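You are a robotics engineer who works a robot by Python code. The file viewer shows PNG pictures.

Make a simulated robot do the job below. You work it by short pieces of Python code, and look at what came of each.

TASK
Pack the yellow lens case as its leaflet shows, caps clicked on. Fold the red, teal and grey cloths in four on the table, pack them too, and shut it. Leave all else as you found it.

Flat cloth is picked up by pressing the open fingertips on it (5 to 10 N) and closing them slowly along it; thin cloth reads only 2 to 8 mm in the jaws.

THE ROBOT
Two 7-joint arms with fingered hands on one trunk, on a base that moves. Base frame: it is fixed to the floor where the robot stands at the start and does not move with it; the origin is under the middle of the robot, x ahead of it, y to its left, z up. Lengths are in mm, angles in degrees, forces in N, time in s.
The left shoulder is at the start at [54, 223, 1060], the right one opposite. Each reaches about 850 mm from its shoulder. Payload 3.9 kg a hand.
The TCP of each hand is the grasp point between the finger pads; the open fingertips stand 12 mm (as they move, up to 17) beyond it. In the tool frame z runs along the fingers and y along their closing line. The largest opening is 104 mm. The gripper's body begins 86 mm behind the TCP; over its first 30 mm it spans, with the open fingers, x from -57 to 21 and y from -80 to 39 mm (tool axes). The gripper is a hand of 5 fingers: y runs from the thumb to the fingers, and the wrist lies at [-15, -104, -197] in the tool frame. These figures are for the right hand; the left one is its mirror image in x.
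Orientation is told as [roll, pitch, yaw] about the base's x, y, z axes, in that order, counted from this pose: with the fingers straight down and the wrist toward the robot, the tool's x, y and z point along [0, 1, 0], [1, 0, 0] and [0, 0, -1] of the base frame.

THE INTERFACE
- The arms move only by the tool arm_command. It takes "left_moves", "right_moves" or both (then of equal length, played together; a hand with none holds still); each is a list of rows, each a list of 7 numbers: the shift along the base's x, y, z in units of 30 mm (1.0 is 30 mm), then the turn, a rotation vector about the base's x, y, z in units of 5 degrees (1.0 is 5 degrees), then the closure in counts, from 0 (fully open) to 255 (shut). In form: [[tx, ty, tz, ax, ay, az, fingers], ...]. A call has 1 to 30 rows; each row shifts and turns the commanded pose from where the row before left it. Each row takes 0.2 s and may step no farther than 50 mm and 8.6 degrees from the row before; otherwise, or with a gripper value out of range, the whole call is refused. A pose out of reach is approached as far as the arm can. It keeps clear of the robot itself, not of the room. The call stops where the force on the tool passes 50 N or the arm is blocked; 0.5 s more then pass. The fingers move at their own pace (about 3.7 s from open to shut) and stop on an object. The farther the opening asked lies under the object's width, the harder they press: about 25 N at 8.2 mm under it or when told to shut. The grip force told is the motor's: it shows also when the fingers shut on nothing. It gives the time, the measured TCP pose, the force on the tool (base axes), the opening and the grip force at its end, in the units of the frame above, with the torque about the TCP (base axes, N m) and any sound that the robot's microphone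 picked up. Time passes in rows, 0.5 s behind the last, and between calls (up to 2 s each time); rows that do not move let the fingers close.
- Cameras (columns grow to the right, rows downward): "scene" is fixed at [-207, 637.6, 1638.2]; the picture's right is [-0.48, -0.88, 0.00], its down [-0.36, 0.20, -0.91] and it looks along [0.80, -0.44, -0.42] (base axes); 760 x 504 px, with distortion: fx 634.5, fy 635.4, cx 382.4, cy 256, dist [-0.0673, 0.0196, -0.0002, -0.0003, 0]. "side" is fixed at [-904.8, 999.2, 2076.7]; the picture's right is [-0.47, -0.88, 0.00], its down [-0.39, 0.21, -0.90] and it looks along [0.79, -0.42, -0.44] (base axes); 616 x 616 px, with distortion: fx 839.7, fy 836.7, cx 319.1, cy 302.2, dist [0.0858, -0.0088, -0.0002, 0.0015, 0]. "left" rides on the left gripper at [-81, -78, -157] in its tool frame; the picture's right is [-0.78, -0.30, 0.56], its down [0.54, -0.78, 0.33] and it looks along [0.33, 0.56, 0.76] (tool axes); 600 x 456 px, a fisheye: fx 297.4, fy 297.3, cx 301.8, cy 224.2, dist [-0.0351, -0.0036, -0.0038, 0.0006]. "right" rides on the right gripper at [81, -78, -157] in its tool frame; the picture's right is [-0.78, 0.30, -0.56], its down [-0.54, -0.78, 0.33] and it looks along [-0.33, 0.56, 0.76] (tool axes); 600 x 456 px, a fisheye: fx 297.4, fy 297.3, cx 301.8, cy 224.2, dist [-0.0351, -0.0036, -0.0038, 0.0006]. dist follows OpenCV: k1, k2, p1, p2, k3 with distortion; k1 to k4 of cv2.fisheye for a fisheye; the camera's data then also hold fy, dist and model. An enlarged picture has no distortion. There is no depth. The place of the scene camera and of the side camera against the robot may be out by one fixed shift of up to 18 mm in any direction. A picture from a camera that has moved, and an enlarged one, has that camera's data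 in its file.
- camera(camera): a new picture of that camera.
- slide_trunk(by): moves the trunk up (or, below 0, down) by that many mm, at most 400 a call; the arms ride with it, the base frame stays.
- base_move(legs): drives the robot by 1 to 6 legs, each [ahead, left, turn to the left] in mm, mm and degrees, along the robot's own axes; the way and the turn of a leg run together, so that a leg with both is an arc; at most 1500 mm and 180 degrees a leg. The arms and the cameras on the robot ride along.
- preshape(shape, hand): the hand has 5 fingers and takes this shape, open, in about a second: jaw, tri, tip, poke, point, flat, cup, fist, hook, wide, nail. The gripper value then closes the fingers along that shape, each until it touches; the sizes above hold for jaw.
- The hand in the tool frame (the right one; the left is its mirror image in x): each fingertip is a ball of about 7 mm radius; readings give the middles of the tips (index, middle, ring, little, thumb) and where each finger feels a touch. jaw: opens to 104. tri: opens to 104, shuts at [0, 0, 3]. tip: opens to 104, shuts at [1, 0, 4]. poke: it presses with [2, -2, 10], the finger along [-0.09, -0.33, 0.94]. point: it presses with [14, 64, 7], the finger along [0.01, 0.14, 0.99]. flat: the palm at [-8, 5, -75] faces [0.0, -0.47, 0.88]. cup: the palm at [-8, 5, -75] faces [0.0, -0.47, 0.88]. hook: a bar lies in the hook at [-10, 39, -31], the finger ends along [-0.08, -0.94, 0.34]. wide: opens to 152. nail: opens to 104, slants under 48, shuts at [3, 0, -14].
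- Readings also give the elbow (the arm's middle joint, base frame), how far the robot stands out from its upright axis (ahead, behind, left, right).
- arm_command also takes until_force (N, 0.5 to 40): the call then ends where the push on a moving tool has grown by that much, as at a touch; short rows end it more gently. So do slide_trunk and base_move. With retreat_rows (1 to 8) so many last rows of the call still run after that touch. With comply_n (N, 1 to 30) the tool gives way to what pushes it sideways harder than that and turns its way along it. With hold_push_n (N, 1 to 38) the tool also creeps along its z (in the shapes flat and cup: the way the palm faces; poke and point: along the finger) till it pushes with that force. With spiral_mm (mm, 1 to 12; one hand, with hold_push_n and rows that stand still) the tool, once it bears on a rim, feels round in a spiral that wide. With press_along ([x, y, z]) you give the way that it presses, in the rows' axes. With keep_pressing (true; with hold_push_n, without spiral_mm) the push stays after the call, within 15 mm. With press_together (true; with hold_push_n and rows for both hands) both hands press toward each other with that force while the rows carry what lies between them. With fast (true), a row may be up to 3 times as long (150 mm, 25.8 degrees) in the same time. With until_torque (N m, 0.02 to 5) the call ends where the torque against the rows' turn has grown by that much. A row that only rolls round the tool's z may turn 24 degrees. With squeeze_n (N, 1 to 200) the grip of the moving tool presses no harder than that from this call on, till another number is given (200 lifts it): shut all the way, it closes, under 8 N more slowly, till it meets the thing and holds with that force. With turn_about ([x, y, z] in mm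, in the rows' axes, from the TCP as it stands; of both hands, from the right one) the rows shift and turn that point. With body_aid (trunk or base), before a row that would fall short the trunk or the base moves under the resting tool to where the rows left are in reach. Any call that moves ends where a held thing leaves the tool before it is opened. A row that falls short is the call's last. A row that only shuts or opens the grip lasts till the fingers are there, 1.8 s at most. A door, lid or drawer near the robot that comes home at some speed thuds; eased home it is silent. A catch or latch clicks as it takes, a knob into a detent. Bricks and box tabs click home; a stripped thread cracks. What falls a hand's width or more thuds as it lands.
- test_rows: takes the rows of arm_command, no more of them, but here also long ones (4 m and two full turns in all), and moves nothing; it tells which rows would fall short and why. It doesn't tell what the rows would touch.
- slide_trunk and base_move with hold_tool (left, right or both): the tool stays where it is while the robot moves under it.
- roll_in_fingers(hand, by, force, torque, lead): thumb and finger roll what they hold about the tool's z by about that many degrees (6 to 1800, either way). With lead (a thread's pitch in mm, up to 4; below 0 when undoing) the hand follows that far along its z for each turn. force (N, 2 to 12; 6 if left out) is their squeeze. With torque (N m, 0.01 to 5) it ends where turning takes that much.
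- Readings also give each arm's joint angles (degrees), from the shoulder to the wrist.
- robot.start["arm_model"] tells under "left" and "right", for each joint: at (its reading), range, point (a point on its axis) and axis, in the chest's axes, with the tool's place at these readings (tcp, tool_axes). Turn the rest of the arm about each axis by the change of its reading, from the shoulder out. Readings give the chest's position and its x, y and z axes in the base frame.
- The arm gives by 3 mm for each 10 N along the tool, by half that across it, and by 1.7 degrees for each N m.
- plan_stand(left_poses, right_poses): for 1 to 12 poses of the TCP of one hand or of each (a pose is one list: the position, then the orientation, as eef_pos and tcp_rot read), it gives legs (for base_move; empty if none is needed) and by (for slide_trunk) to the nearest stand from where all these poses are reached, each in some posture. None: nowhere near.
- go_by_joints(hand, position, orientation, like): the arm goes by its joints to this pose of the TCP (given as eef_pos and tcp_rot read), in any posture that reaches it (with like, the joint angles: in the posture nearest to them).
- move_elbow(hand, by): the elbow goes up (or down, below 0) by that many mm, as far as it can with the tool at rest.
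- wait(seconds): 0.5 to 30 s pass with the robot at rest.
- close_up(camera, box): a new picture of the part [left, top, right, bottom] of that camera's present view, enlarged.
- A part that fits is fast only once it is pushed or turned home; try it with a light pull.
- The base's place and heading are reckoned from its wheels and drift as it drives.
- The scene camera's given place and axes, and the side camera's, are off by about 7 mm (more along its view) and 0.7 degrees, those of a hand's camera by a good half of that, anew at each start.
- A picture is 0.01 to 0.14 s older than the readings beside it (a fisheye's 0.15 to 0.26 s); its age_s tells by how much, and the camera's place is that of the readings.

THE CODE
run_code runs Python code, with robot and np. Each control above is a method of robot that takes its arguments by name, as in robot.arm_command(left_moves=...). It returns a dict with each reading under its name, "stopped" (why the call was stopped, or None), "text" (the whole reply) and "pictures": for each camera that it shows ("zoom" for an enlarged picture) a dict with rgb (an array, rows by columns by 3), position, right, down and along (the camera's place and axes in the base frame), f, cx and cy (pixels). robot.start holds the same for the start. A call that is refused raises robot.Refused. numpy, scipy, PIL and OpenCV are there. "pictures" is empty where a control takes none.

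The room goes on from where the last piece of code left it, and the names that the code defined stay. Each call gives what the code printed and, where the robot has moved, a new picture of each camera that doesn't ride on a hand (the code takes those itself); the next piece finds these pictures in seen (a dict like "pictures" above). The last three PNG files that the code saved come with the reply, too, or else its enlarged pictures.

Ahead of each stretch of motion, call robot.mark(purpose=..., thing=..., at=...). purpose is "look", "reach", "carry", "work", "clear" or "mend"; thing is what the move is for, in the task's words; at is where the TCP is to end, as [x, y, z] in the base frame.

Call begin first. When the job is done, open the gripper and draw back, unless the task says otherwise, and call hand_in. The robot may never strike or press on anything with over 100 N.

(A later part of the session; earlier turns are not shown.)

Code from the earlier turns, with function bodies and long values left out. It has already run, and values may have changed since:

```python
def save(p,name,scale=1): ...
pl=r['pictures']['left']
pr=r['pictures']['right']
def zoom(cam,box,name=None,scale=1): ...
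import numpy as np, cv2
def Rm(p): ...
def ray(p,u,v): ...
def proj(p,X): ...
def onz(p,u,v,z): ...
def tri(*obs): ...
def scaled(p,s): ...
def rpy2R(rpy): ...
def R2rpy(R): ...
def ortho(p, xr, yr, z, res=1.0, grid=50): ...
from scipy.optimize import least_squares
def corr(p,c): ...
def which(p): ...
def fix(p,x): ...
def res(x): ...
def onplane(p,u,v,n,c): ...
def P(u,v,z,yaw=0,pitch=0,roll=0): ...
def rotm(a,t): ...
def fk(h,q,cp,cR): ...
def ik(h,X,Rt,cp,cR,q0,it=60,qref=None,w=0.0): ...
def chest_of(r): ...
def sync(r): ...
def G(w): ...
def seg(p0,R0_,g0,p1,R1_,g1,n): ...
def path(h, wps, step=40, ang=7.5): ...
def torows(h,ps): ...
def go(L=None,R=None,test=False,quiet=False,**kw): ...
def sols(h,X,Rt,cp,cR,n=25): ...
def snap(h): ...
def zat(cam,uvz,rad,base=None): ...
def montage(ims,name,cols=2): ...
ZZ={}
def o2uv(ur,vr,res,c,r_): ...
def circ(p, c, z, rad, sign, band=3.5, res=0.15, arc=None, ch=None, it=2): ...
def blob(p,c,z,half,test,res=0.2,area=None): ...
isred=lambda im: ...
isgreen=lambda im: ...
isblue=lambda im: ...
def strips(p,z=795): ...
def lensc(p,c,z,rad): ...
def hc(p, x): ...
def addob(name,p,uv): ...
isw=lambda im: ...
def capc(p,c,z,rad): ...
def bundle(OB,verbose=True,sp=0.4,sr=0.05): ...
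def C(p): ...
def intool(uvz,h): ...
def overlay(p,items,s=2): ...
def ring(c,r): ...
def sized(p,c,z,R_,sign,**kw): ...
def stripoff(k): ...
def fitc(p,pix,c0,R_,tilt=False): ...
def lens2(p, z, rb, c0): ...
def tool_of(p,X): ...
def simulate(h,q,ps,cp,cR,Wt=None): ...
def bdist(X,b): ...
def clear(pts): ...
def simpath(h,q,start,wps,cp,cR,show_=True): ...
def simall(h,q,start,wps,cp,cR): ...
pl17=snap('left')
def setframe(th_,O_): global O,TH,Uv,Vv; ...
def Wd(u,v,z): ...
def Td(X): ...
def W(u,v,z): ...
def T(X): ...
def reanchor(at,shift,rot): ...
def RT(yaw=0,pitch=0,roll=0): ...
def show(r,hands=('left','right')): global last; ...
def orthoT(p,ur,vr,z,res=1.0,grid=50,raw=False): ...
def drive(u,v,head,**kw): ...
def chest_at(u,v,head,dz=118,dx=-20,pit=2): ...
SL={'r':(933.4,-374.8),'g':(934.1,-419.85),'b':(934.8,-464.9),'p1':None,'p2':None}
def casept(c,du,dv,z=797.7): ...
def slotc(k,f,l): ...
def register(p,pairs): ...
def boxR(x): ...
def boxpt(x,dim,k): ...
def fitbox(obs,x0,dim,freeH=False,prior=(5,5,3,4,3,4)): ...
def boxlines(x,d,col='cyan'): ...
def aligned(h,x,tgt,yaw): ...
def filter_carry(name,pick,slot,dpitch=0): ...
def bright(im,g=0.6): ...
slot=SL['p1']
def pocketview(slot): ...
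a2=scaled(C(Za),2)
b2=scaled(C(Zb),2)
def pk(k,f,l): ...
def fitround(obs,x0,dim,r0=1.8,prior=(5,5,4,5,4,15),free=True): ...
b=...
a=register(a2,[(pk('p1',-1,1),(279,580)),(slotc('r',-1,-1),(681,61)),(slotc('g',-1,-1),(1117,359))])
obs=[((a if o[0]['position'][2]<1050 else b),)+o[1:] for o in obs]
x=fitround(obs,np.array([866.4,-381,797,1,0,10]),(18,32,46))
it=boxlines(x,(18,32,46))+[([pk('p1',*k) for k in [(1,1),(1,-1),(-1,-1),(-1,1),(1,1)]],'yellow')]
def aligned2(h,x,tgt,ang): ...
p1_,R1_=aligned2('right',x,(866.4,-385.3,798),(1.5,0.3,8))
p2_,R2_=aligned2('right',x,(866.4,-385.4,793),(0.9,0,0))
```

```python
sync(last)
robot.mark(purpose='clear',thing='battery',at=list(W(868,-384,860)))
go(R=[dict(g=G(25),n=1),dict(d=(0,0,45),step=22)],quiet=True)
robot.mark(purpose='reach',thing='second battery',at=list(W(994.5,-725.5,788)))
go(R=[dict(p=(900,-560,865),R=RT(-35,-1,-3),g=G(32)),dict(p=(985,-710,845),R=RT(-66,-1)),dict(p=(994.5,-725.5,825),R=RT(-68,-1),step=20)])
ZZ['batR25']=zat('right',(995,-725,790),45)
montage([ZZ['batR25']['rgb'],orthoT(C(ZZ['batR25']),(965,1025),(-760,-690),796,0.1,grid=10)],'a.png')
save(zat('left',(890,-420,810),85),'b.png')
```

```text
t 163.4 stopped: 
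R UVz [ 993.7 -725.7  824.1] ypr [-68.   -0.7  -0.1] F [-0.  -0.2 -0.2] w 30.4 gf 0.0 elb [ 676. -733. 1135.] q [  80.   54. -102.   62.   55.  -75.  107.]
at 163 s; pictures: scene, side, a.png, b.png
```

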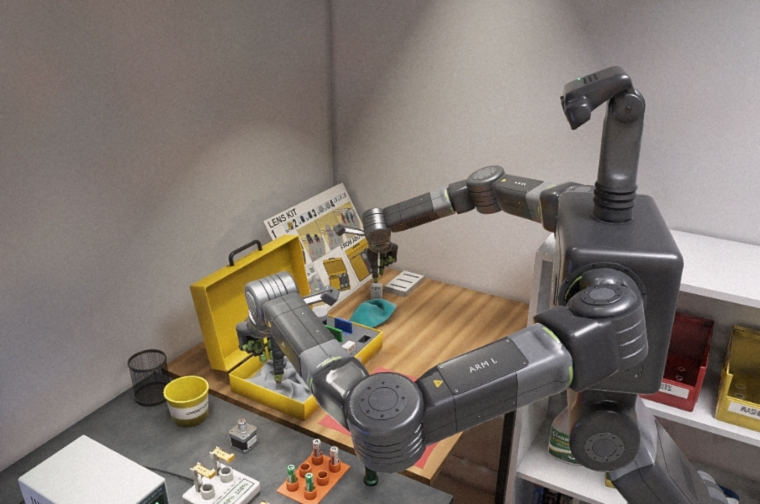

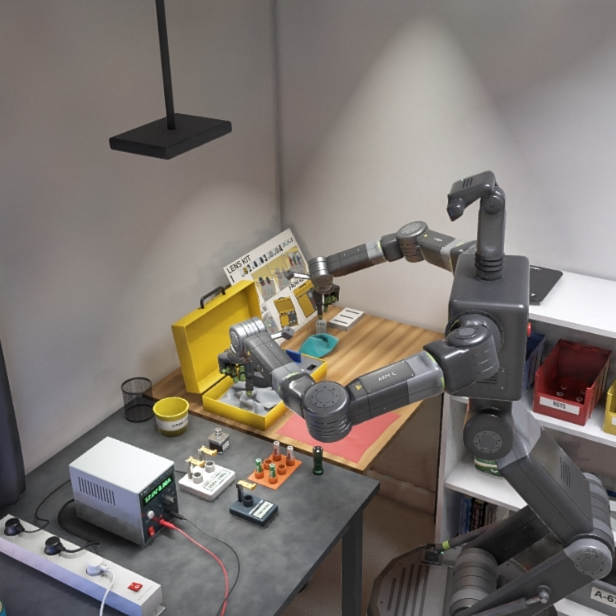

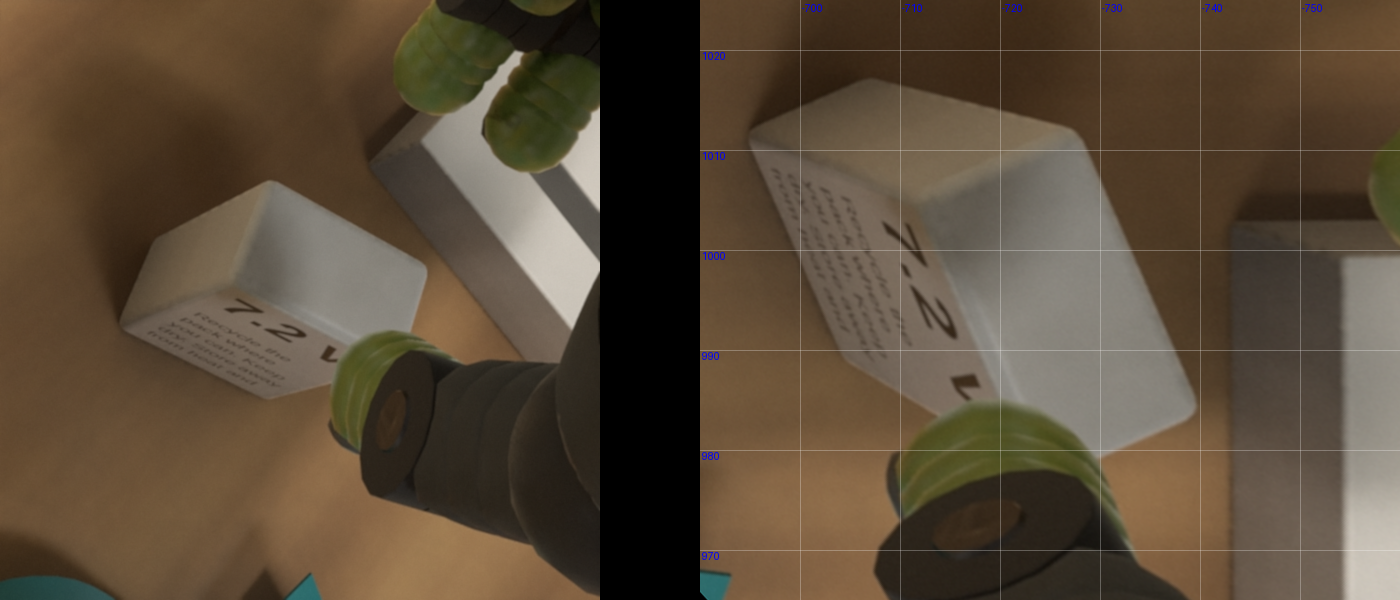

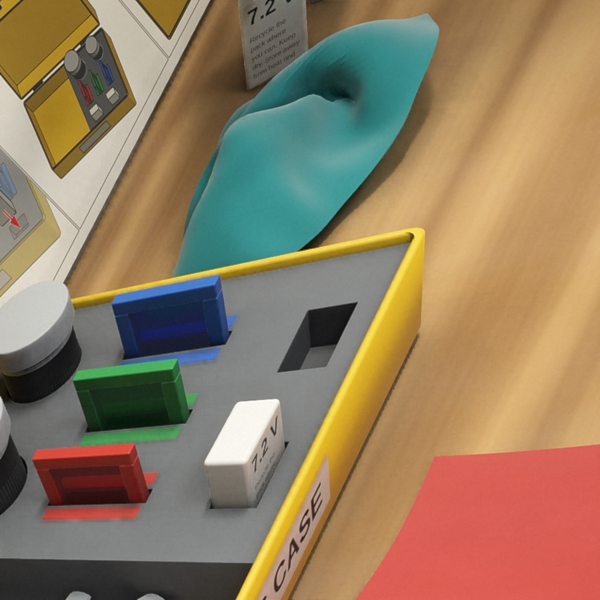

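```python
sync(last)
go(R=[dict(p=(994.5,-725.7,788),R=RT(-66.5,-1),n=3),dict(g=255,n=1)],squeeze_n=12)
assert last['right_grip_width']>8
sync(last); slot=SL['p2']
robot.mark(purpose='carry',thing='second battery',at=list(W(*slot,816)))
go(R=[dict(d=(0,0,30),step=15),dict(p=(975,-705,855),R=RT(-60,-1)),dict(p=(872,-550,860),R=RT(-15,-1,2)),dict(p=(869,-470,854),R=RT(1.5,-1,6)),dict(p=(slot[0]+1.6,slot[1]-3.2,839.5),step=8)])
Za=zat('right',(*slot,815),42); Zb=zat('left',(*slot,815),40)
a2=scaled(C(Za),2); b2=scaled(C(Zb),2); save(a2,'a.png'); save(b2,'b.png')
```

```text
t 165.9 stopped: 
R UVz [ 994.6 -725.5  788.5] ypr [-66.4  -1.1   0.2] F [-0.2  0.   0.1] w 12.2 gf 12.3 elb [ 678. -725. 1118.] q [  75.   52. -101.   58.   53.  -70.  107.]
  > right_touch: [[7.9, 7.0, 3.4], [-8.9, 9.1, 3.9], -, -, [1.0, -10.1, 3.2]]
t 169.8 stopped: 
R UVz [ 868.2 -461.3  839.4] ypr [ 1.2 -1.1  5.7] F [-0.2 -0.1 -0.3] w 12.2 gf 12.1 elb [ 658. -760. 1148.] q [  82.   60. -107.  112.   34.  -58.   93.]
  > right_touch: [[7.2, 7.2, 4.5], [-9.4, 8.0, 3.1], -, -, [0.6, -9.7, 3.5]]
at 170 s; pictures: scene, side, a.png, b.png
```

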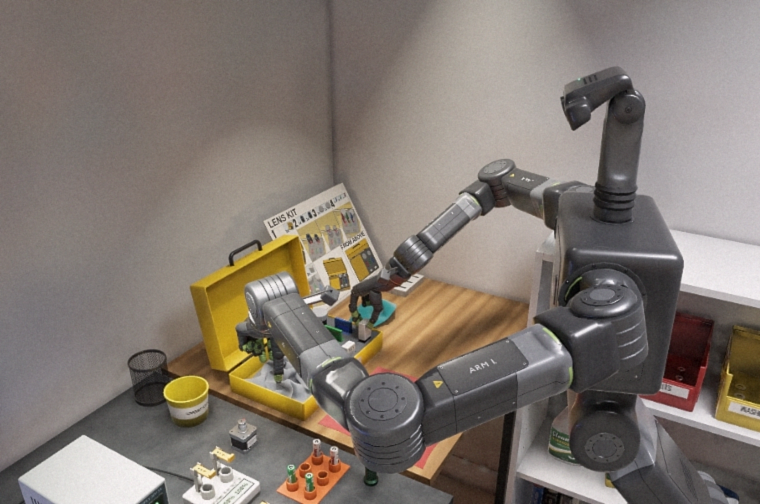

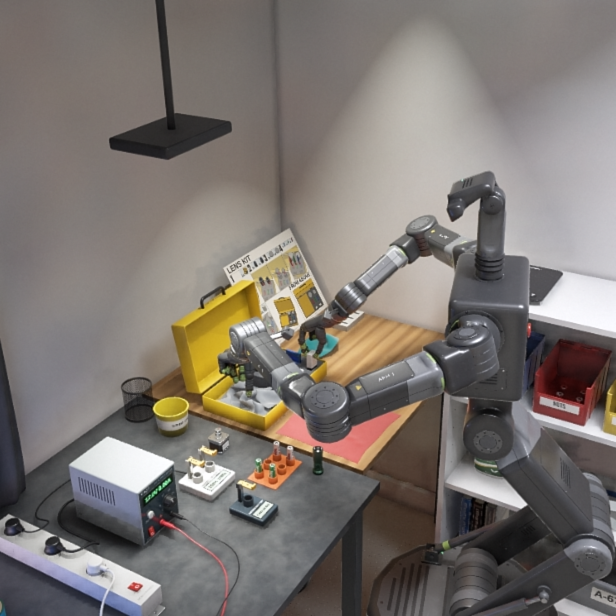

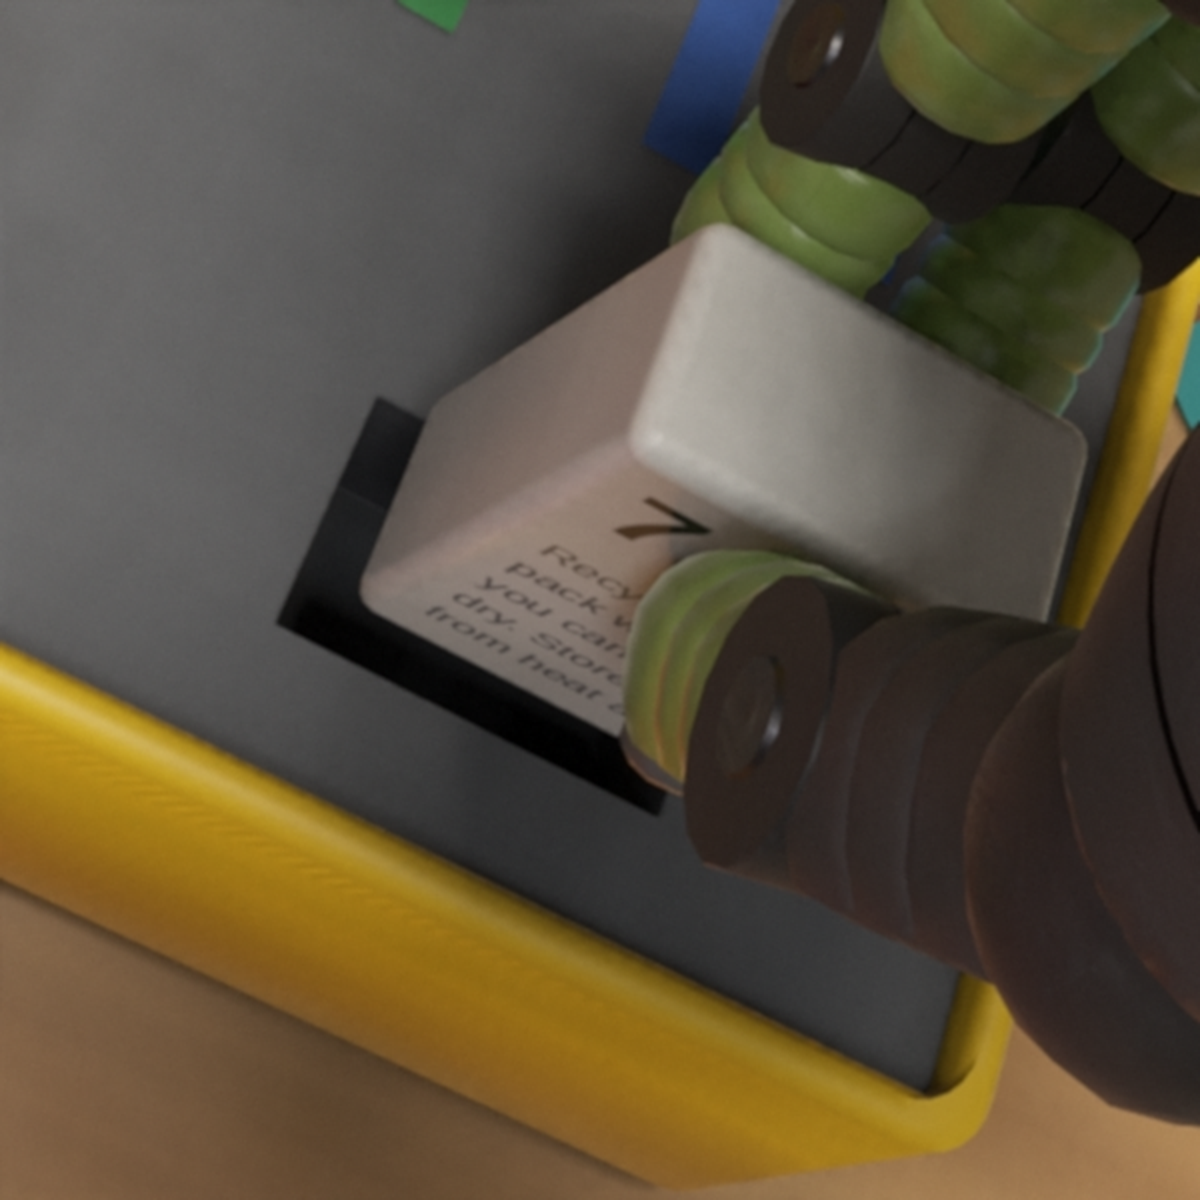

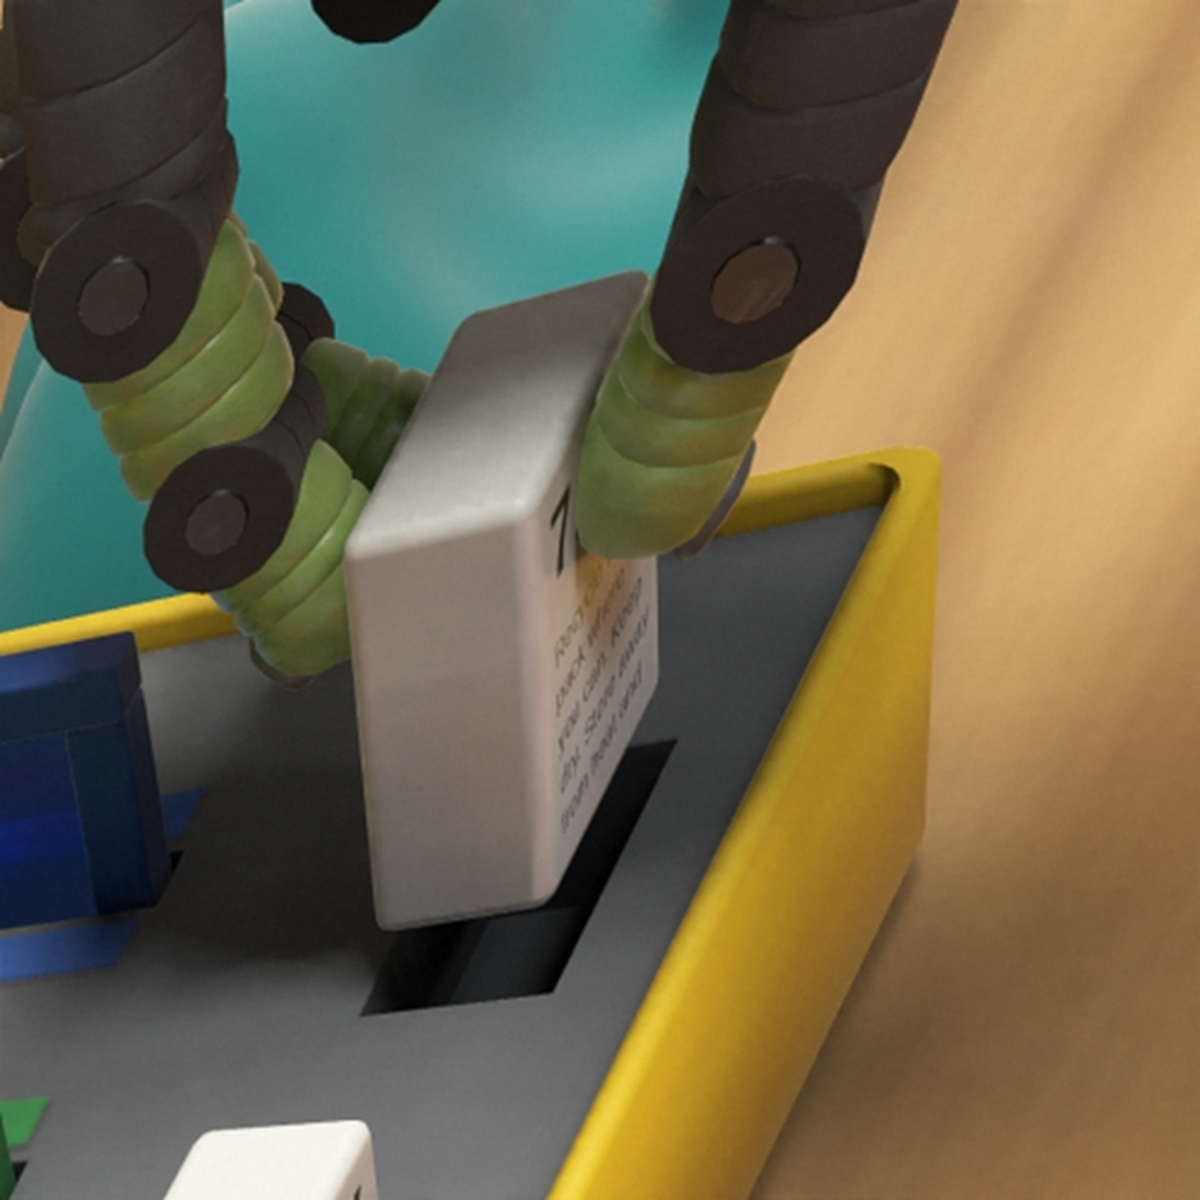

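```python
a=register(a2,[(pk('p2',-1,1),(276,622)),(pk('p2',1,1),(378,396)),(pk('p2',-1,-1),(659,815))])
b=register(b2,[(pk('p2',-1,1),(553,992)),(pk('p2',1,1),(359,1017)),(pk('p2',-1,-1),(678,739))])
obs=[(a,(1,1,0),(-1,1,0),[(420,432),(369,558)]),(a,(-1,1,0),(-1,-1,0),[(395,624),(605,731)]),(a,(1,1,0),(1,1,1),[(470,379),(660,252)]),(a,(1,1,1),(1,-1,1),[(760,241),(1040,408)]),(a,(1,-1,1),(-1,-1,1),[(1084,475),(1051,605)]),
(b,(1,1,0),(-1,1,0),[(410,928),(520,911)]),(b,(-1,1,0),(-1,-1,0),[(565,872),(648,711)]),(b,(1,1,0),(1,1,1),[(373,890),(348,600)]),(b,(1,1,1),(1,-1,1),[(362,508),(447,345)]),(b,(1,-1,1),(-1,-1,1),[(495,308),(615,276)]),(b,(-1,-1,0),(-1,-1,1),[(658,665),(658,575)])]
x=fitround(obs,np.array([868,-458,802,1,0,6]),(18,32,46),r0=2.2)
print([boxpt(x,(18,32,46),k).round(1) for k in [(1,1,0),(-1,1,0),(1,-1,0),(-1,-1,0)]]); print([pk('p2',*k).round(1) for k in [(1,1),(-1,1),(1,-1),(-1,-1)]])
```

```text
reg [-1.08, -0.57, 1.47, -0.12, 0.04, -0.07] max res mm 0.19
reg [-0.31, -0.03, 0.01, -0.03, -0.01, -0.12] max res mm 0.08
foot [ 867.5 -459.3  804.5] yaw,aboutV,aboutU [1.5 0.6 2.4] r 2.5 dim [18.3 32.  45.5] sd [0.12, 0.15, 0.19, 0.28, 0.29, 0.3] max res 0.28
[array([ 876.1, -443.1,  805.1]), array([ 858.1, -443.6,  805.3]), array([ 876.9, -475.1,  803.8]), array([ 858.9, -475.6,  804. ])]
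[array([ 877.2, -441.1,  797.7]), array([ 857.2, -441.5,  797.7]), array([ 877.8, -475.1,  797.7]), array([ 857.8, -475.5,  797.7])]
at 170 s; pictures: none, as the robot has not moved
```

```python
sync(last)
p0_,R0_=aligned2('right',x,(867.5,-457.9,801.5),(1.2,0.4,3.5)); p1_,R1_=aligned2('right',x,(867.5,-458.2,796.5),(1.1,0.3,3)); p2_,R2_=aligned2('right',x,(867.5,-458.3,790),(1.0,0.2,0.5))
go(R=[dict(p=p0_,R=R0_,n=2),dict(p=p1_,R=R1_,n=3),dict(p=p2_,R=R2_,n=2),dict(d=(0,0,-15),step=4)],until_force=3.5)
Za,Zb=pocketview(slot)
```

```text
t 172.7 stopped: stopped in row 11 (right hand): the force on the tool changed by as much as was asked; the
R UVz [ 868.3 -459.1  814.4] ypr [ 0.8 -1.5  4. ] F [0.  0.2 1.7] w 11.2 gf 12.2 elb [ 665. -749. 1134.] q [  79.   57. -107.  109.   30.  -59.   95.]
  > right_touch: [[8.8, 8.1, 4.3], [-9.4, 8.0, 4.4], -, -, [-0.5, -10.1, 2.9]]
cams [ 785.2 -389.4  974.2] [ 710.9  -92.1 1116.5]
at 173 s; pictures: scene, side, a.png, b.png
```

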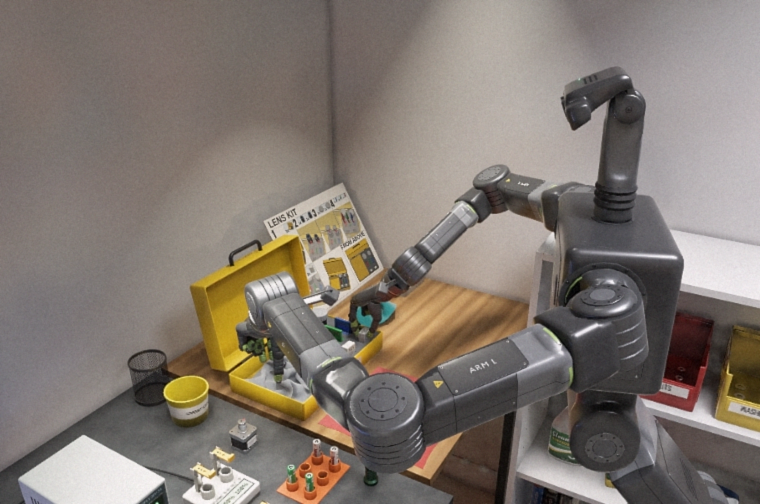

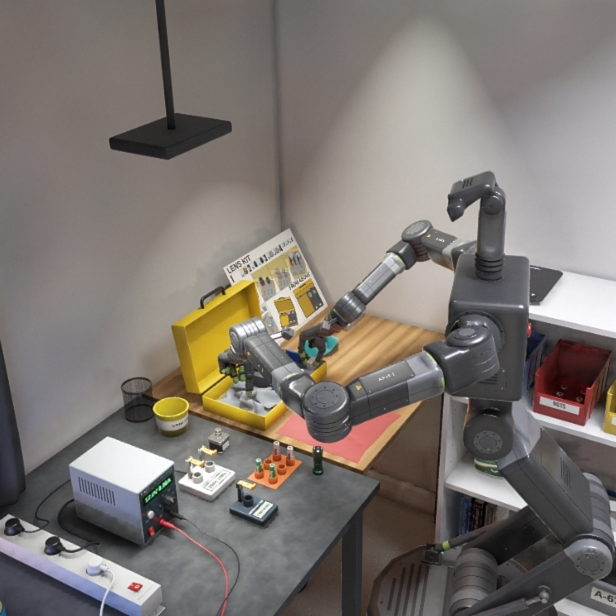

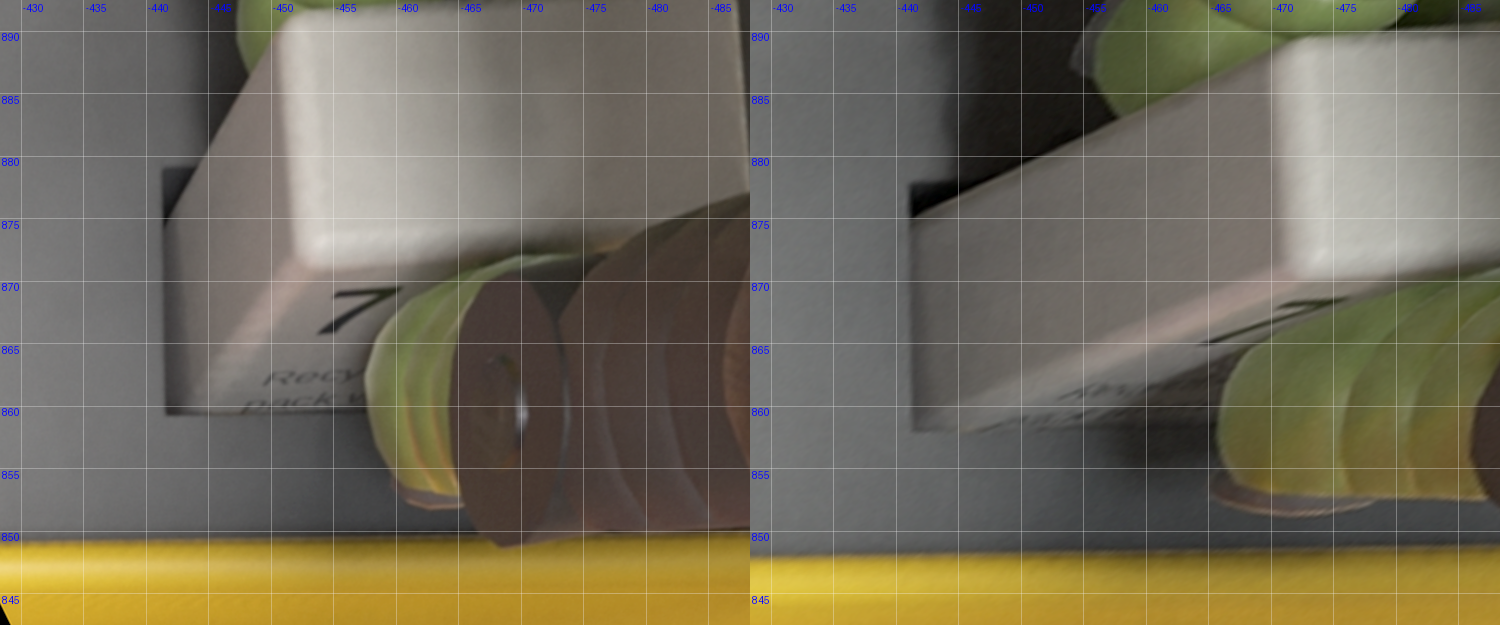

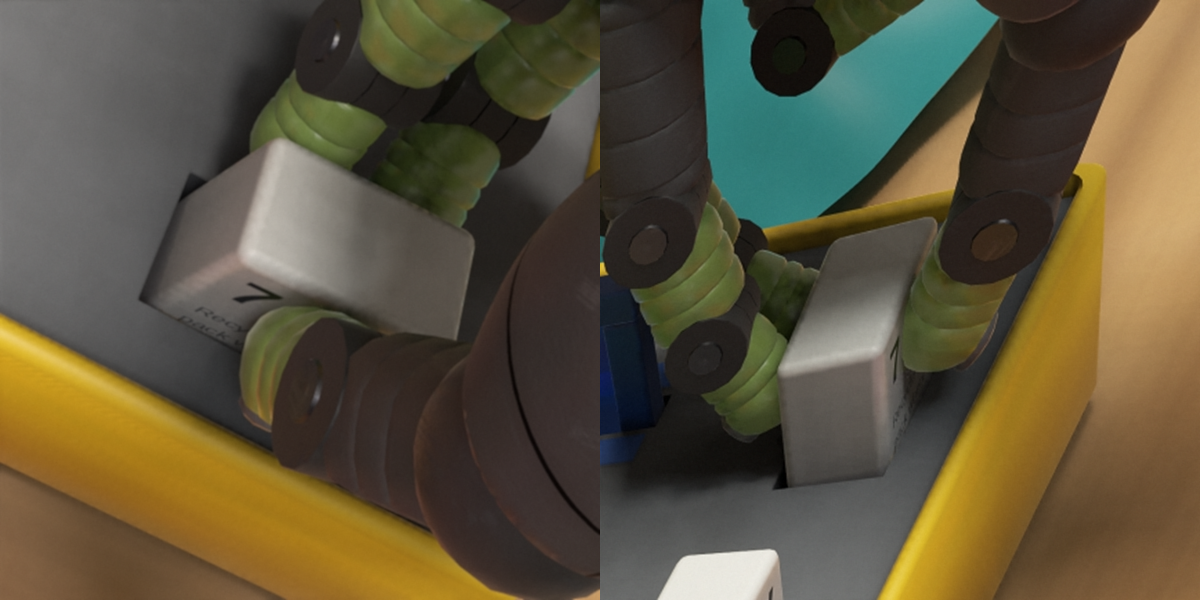

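```python
sync(last)
robot.mark(purpose='clear',thing='second battery',at=list(W(850,-440,930)))
go(R=[dict(g=G(25),n=1),dict(d=(0,0,45),step=22),dict(p=(850,-440,930),R=RT(0,-1),g=G(40))])
pl26=snap('left'); pr26=snap('right'); save(pr26,'b.png',1.5)
ZZ['kitL26']=zat('left',(940,-420,810),120,pl26); ZZ['tealR26']=zat('right',(935,-595,765),110,pr26); ZZ['tealL26']=zat('left',(935,-595,765),110,pl26)
ZZ['greyL26']=zat('left',(940,-255,770),130,pl26); ZZ['greyR26']=zat('right',(940,-255,770),130,pr26)
montage([ZZ[k]['rgb'] for k in ['kitL26','tealR26','greyL26','greyR26']],'a.png',2)
PL17=scaled(dict(pl17),1.5); print('torch',tri((scaled(pl,2),917,318),(scaled(pr,2),42,362)))
```

```text
t 175.4 stopped: 
R UVz [ 850.3 -440.   929.9] ypr [-0.1 -1.2  0.2] F [ 0.4  0.  -0.2] w 39.2 gf 0.1 elb [ 672. -745. 1182.] q [  93.   57. -102.  119.   46.  -76.   89.]
torch (array([591.2, 235.7, 817.8]), [1.2, 1.2])
at 175 s; pictures: scene, side, b.png, a.png
```

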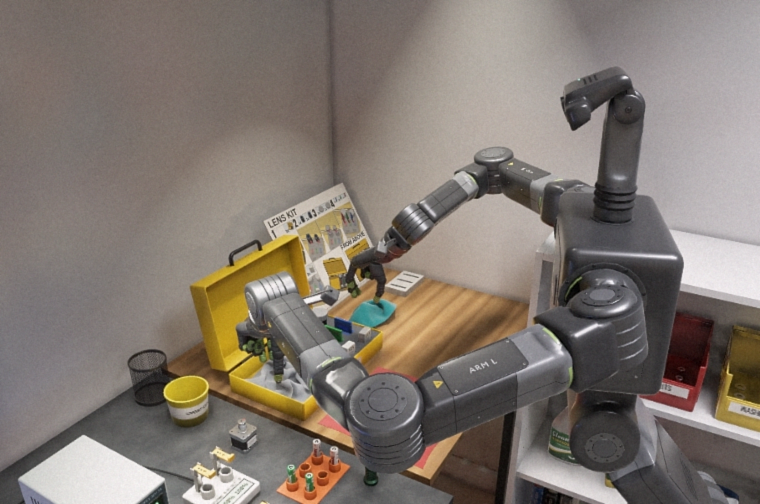

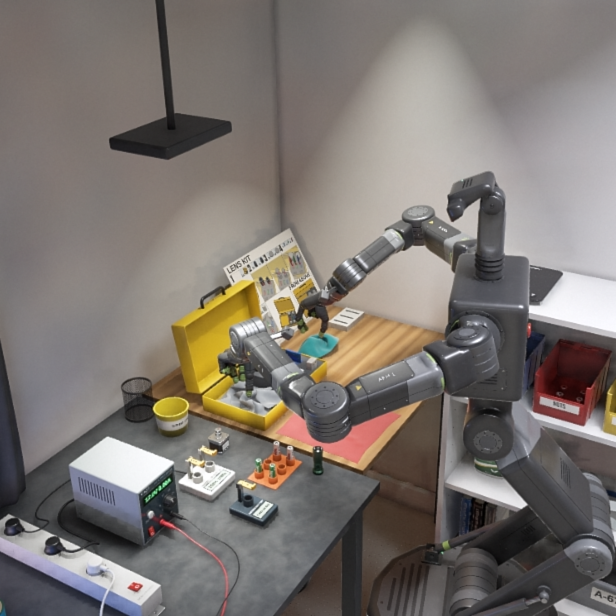

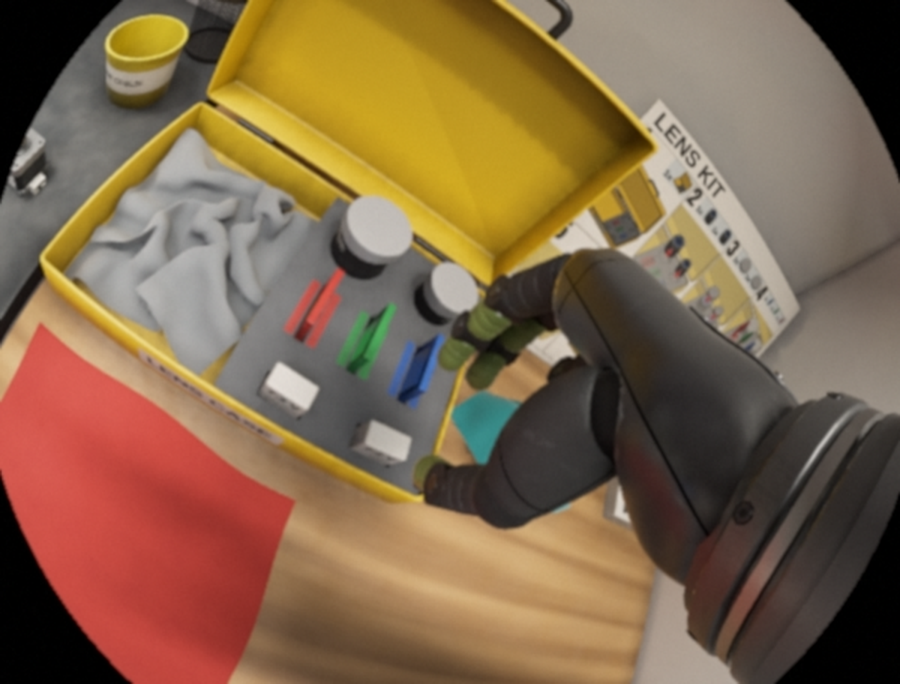

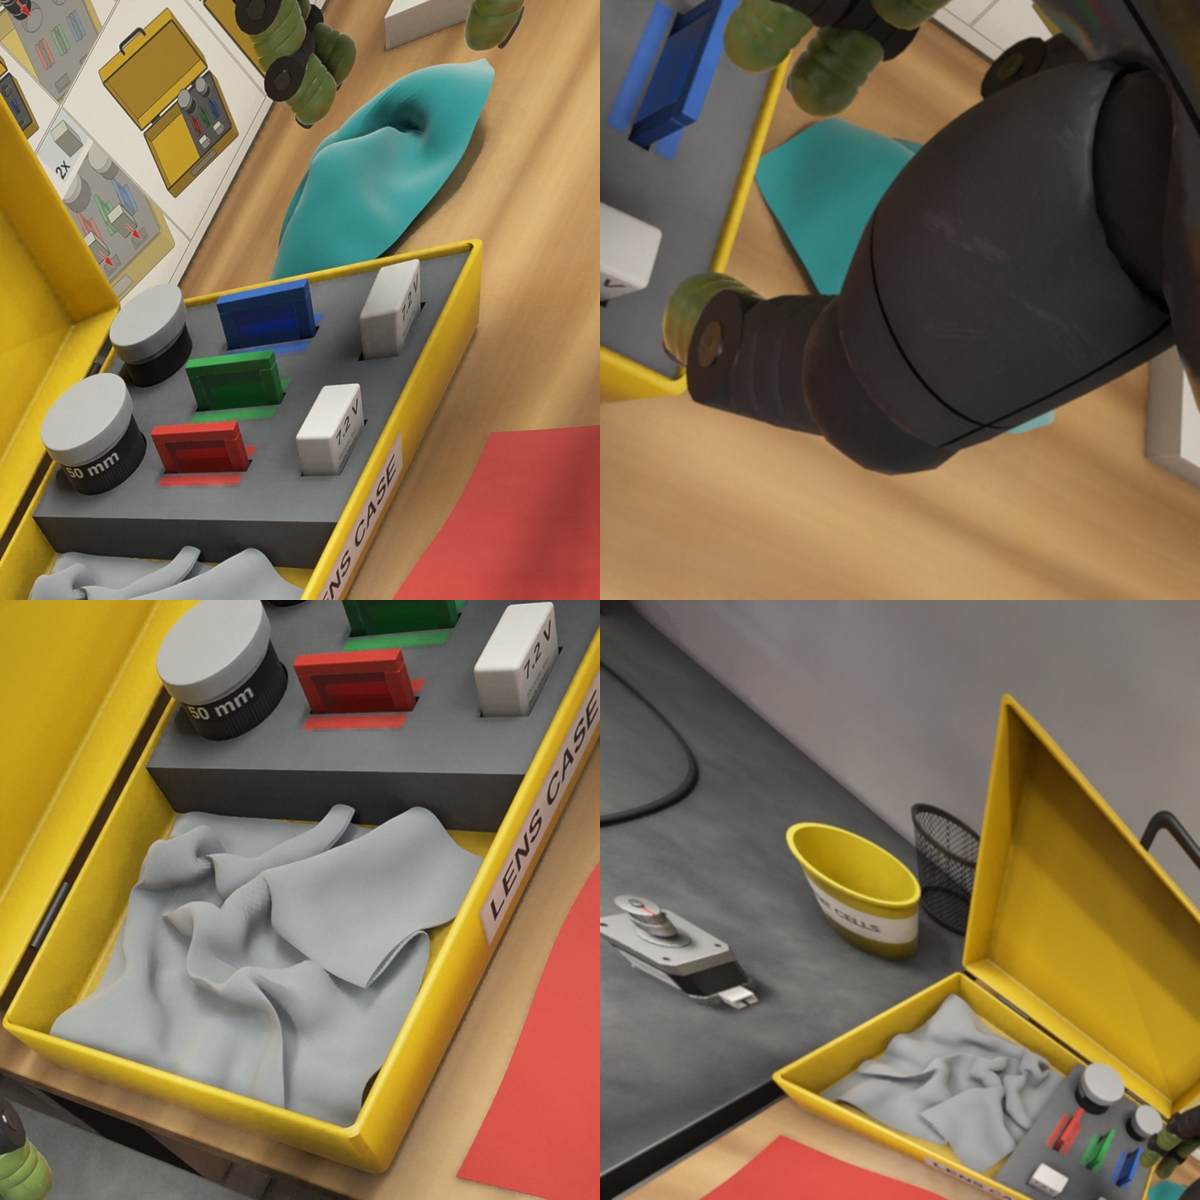

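```python
import time, inspect
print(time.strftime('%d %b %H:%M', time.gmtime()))
ps=snap('scene'); pd=snap('side')
save(ps,'sc.png',2); save(pd,'sd.png',2)
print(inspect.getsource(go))
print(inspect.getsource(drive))
show(last)
```

```text
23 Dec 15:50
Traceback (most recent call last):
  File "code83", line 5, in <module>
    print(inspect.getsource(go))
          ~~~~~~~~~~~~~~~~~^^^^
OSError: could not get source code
at 175 s; pictures: sc.png, sd.png
```

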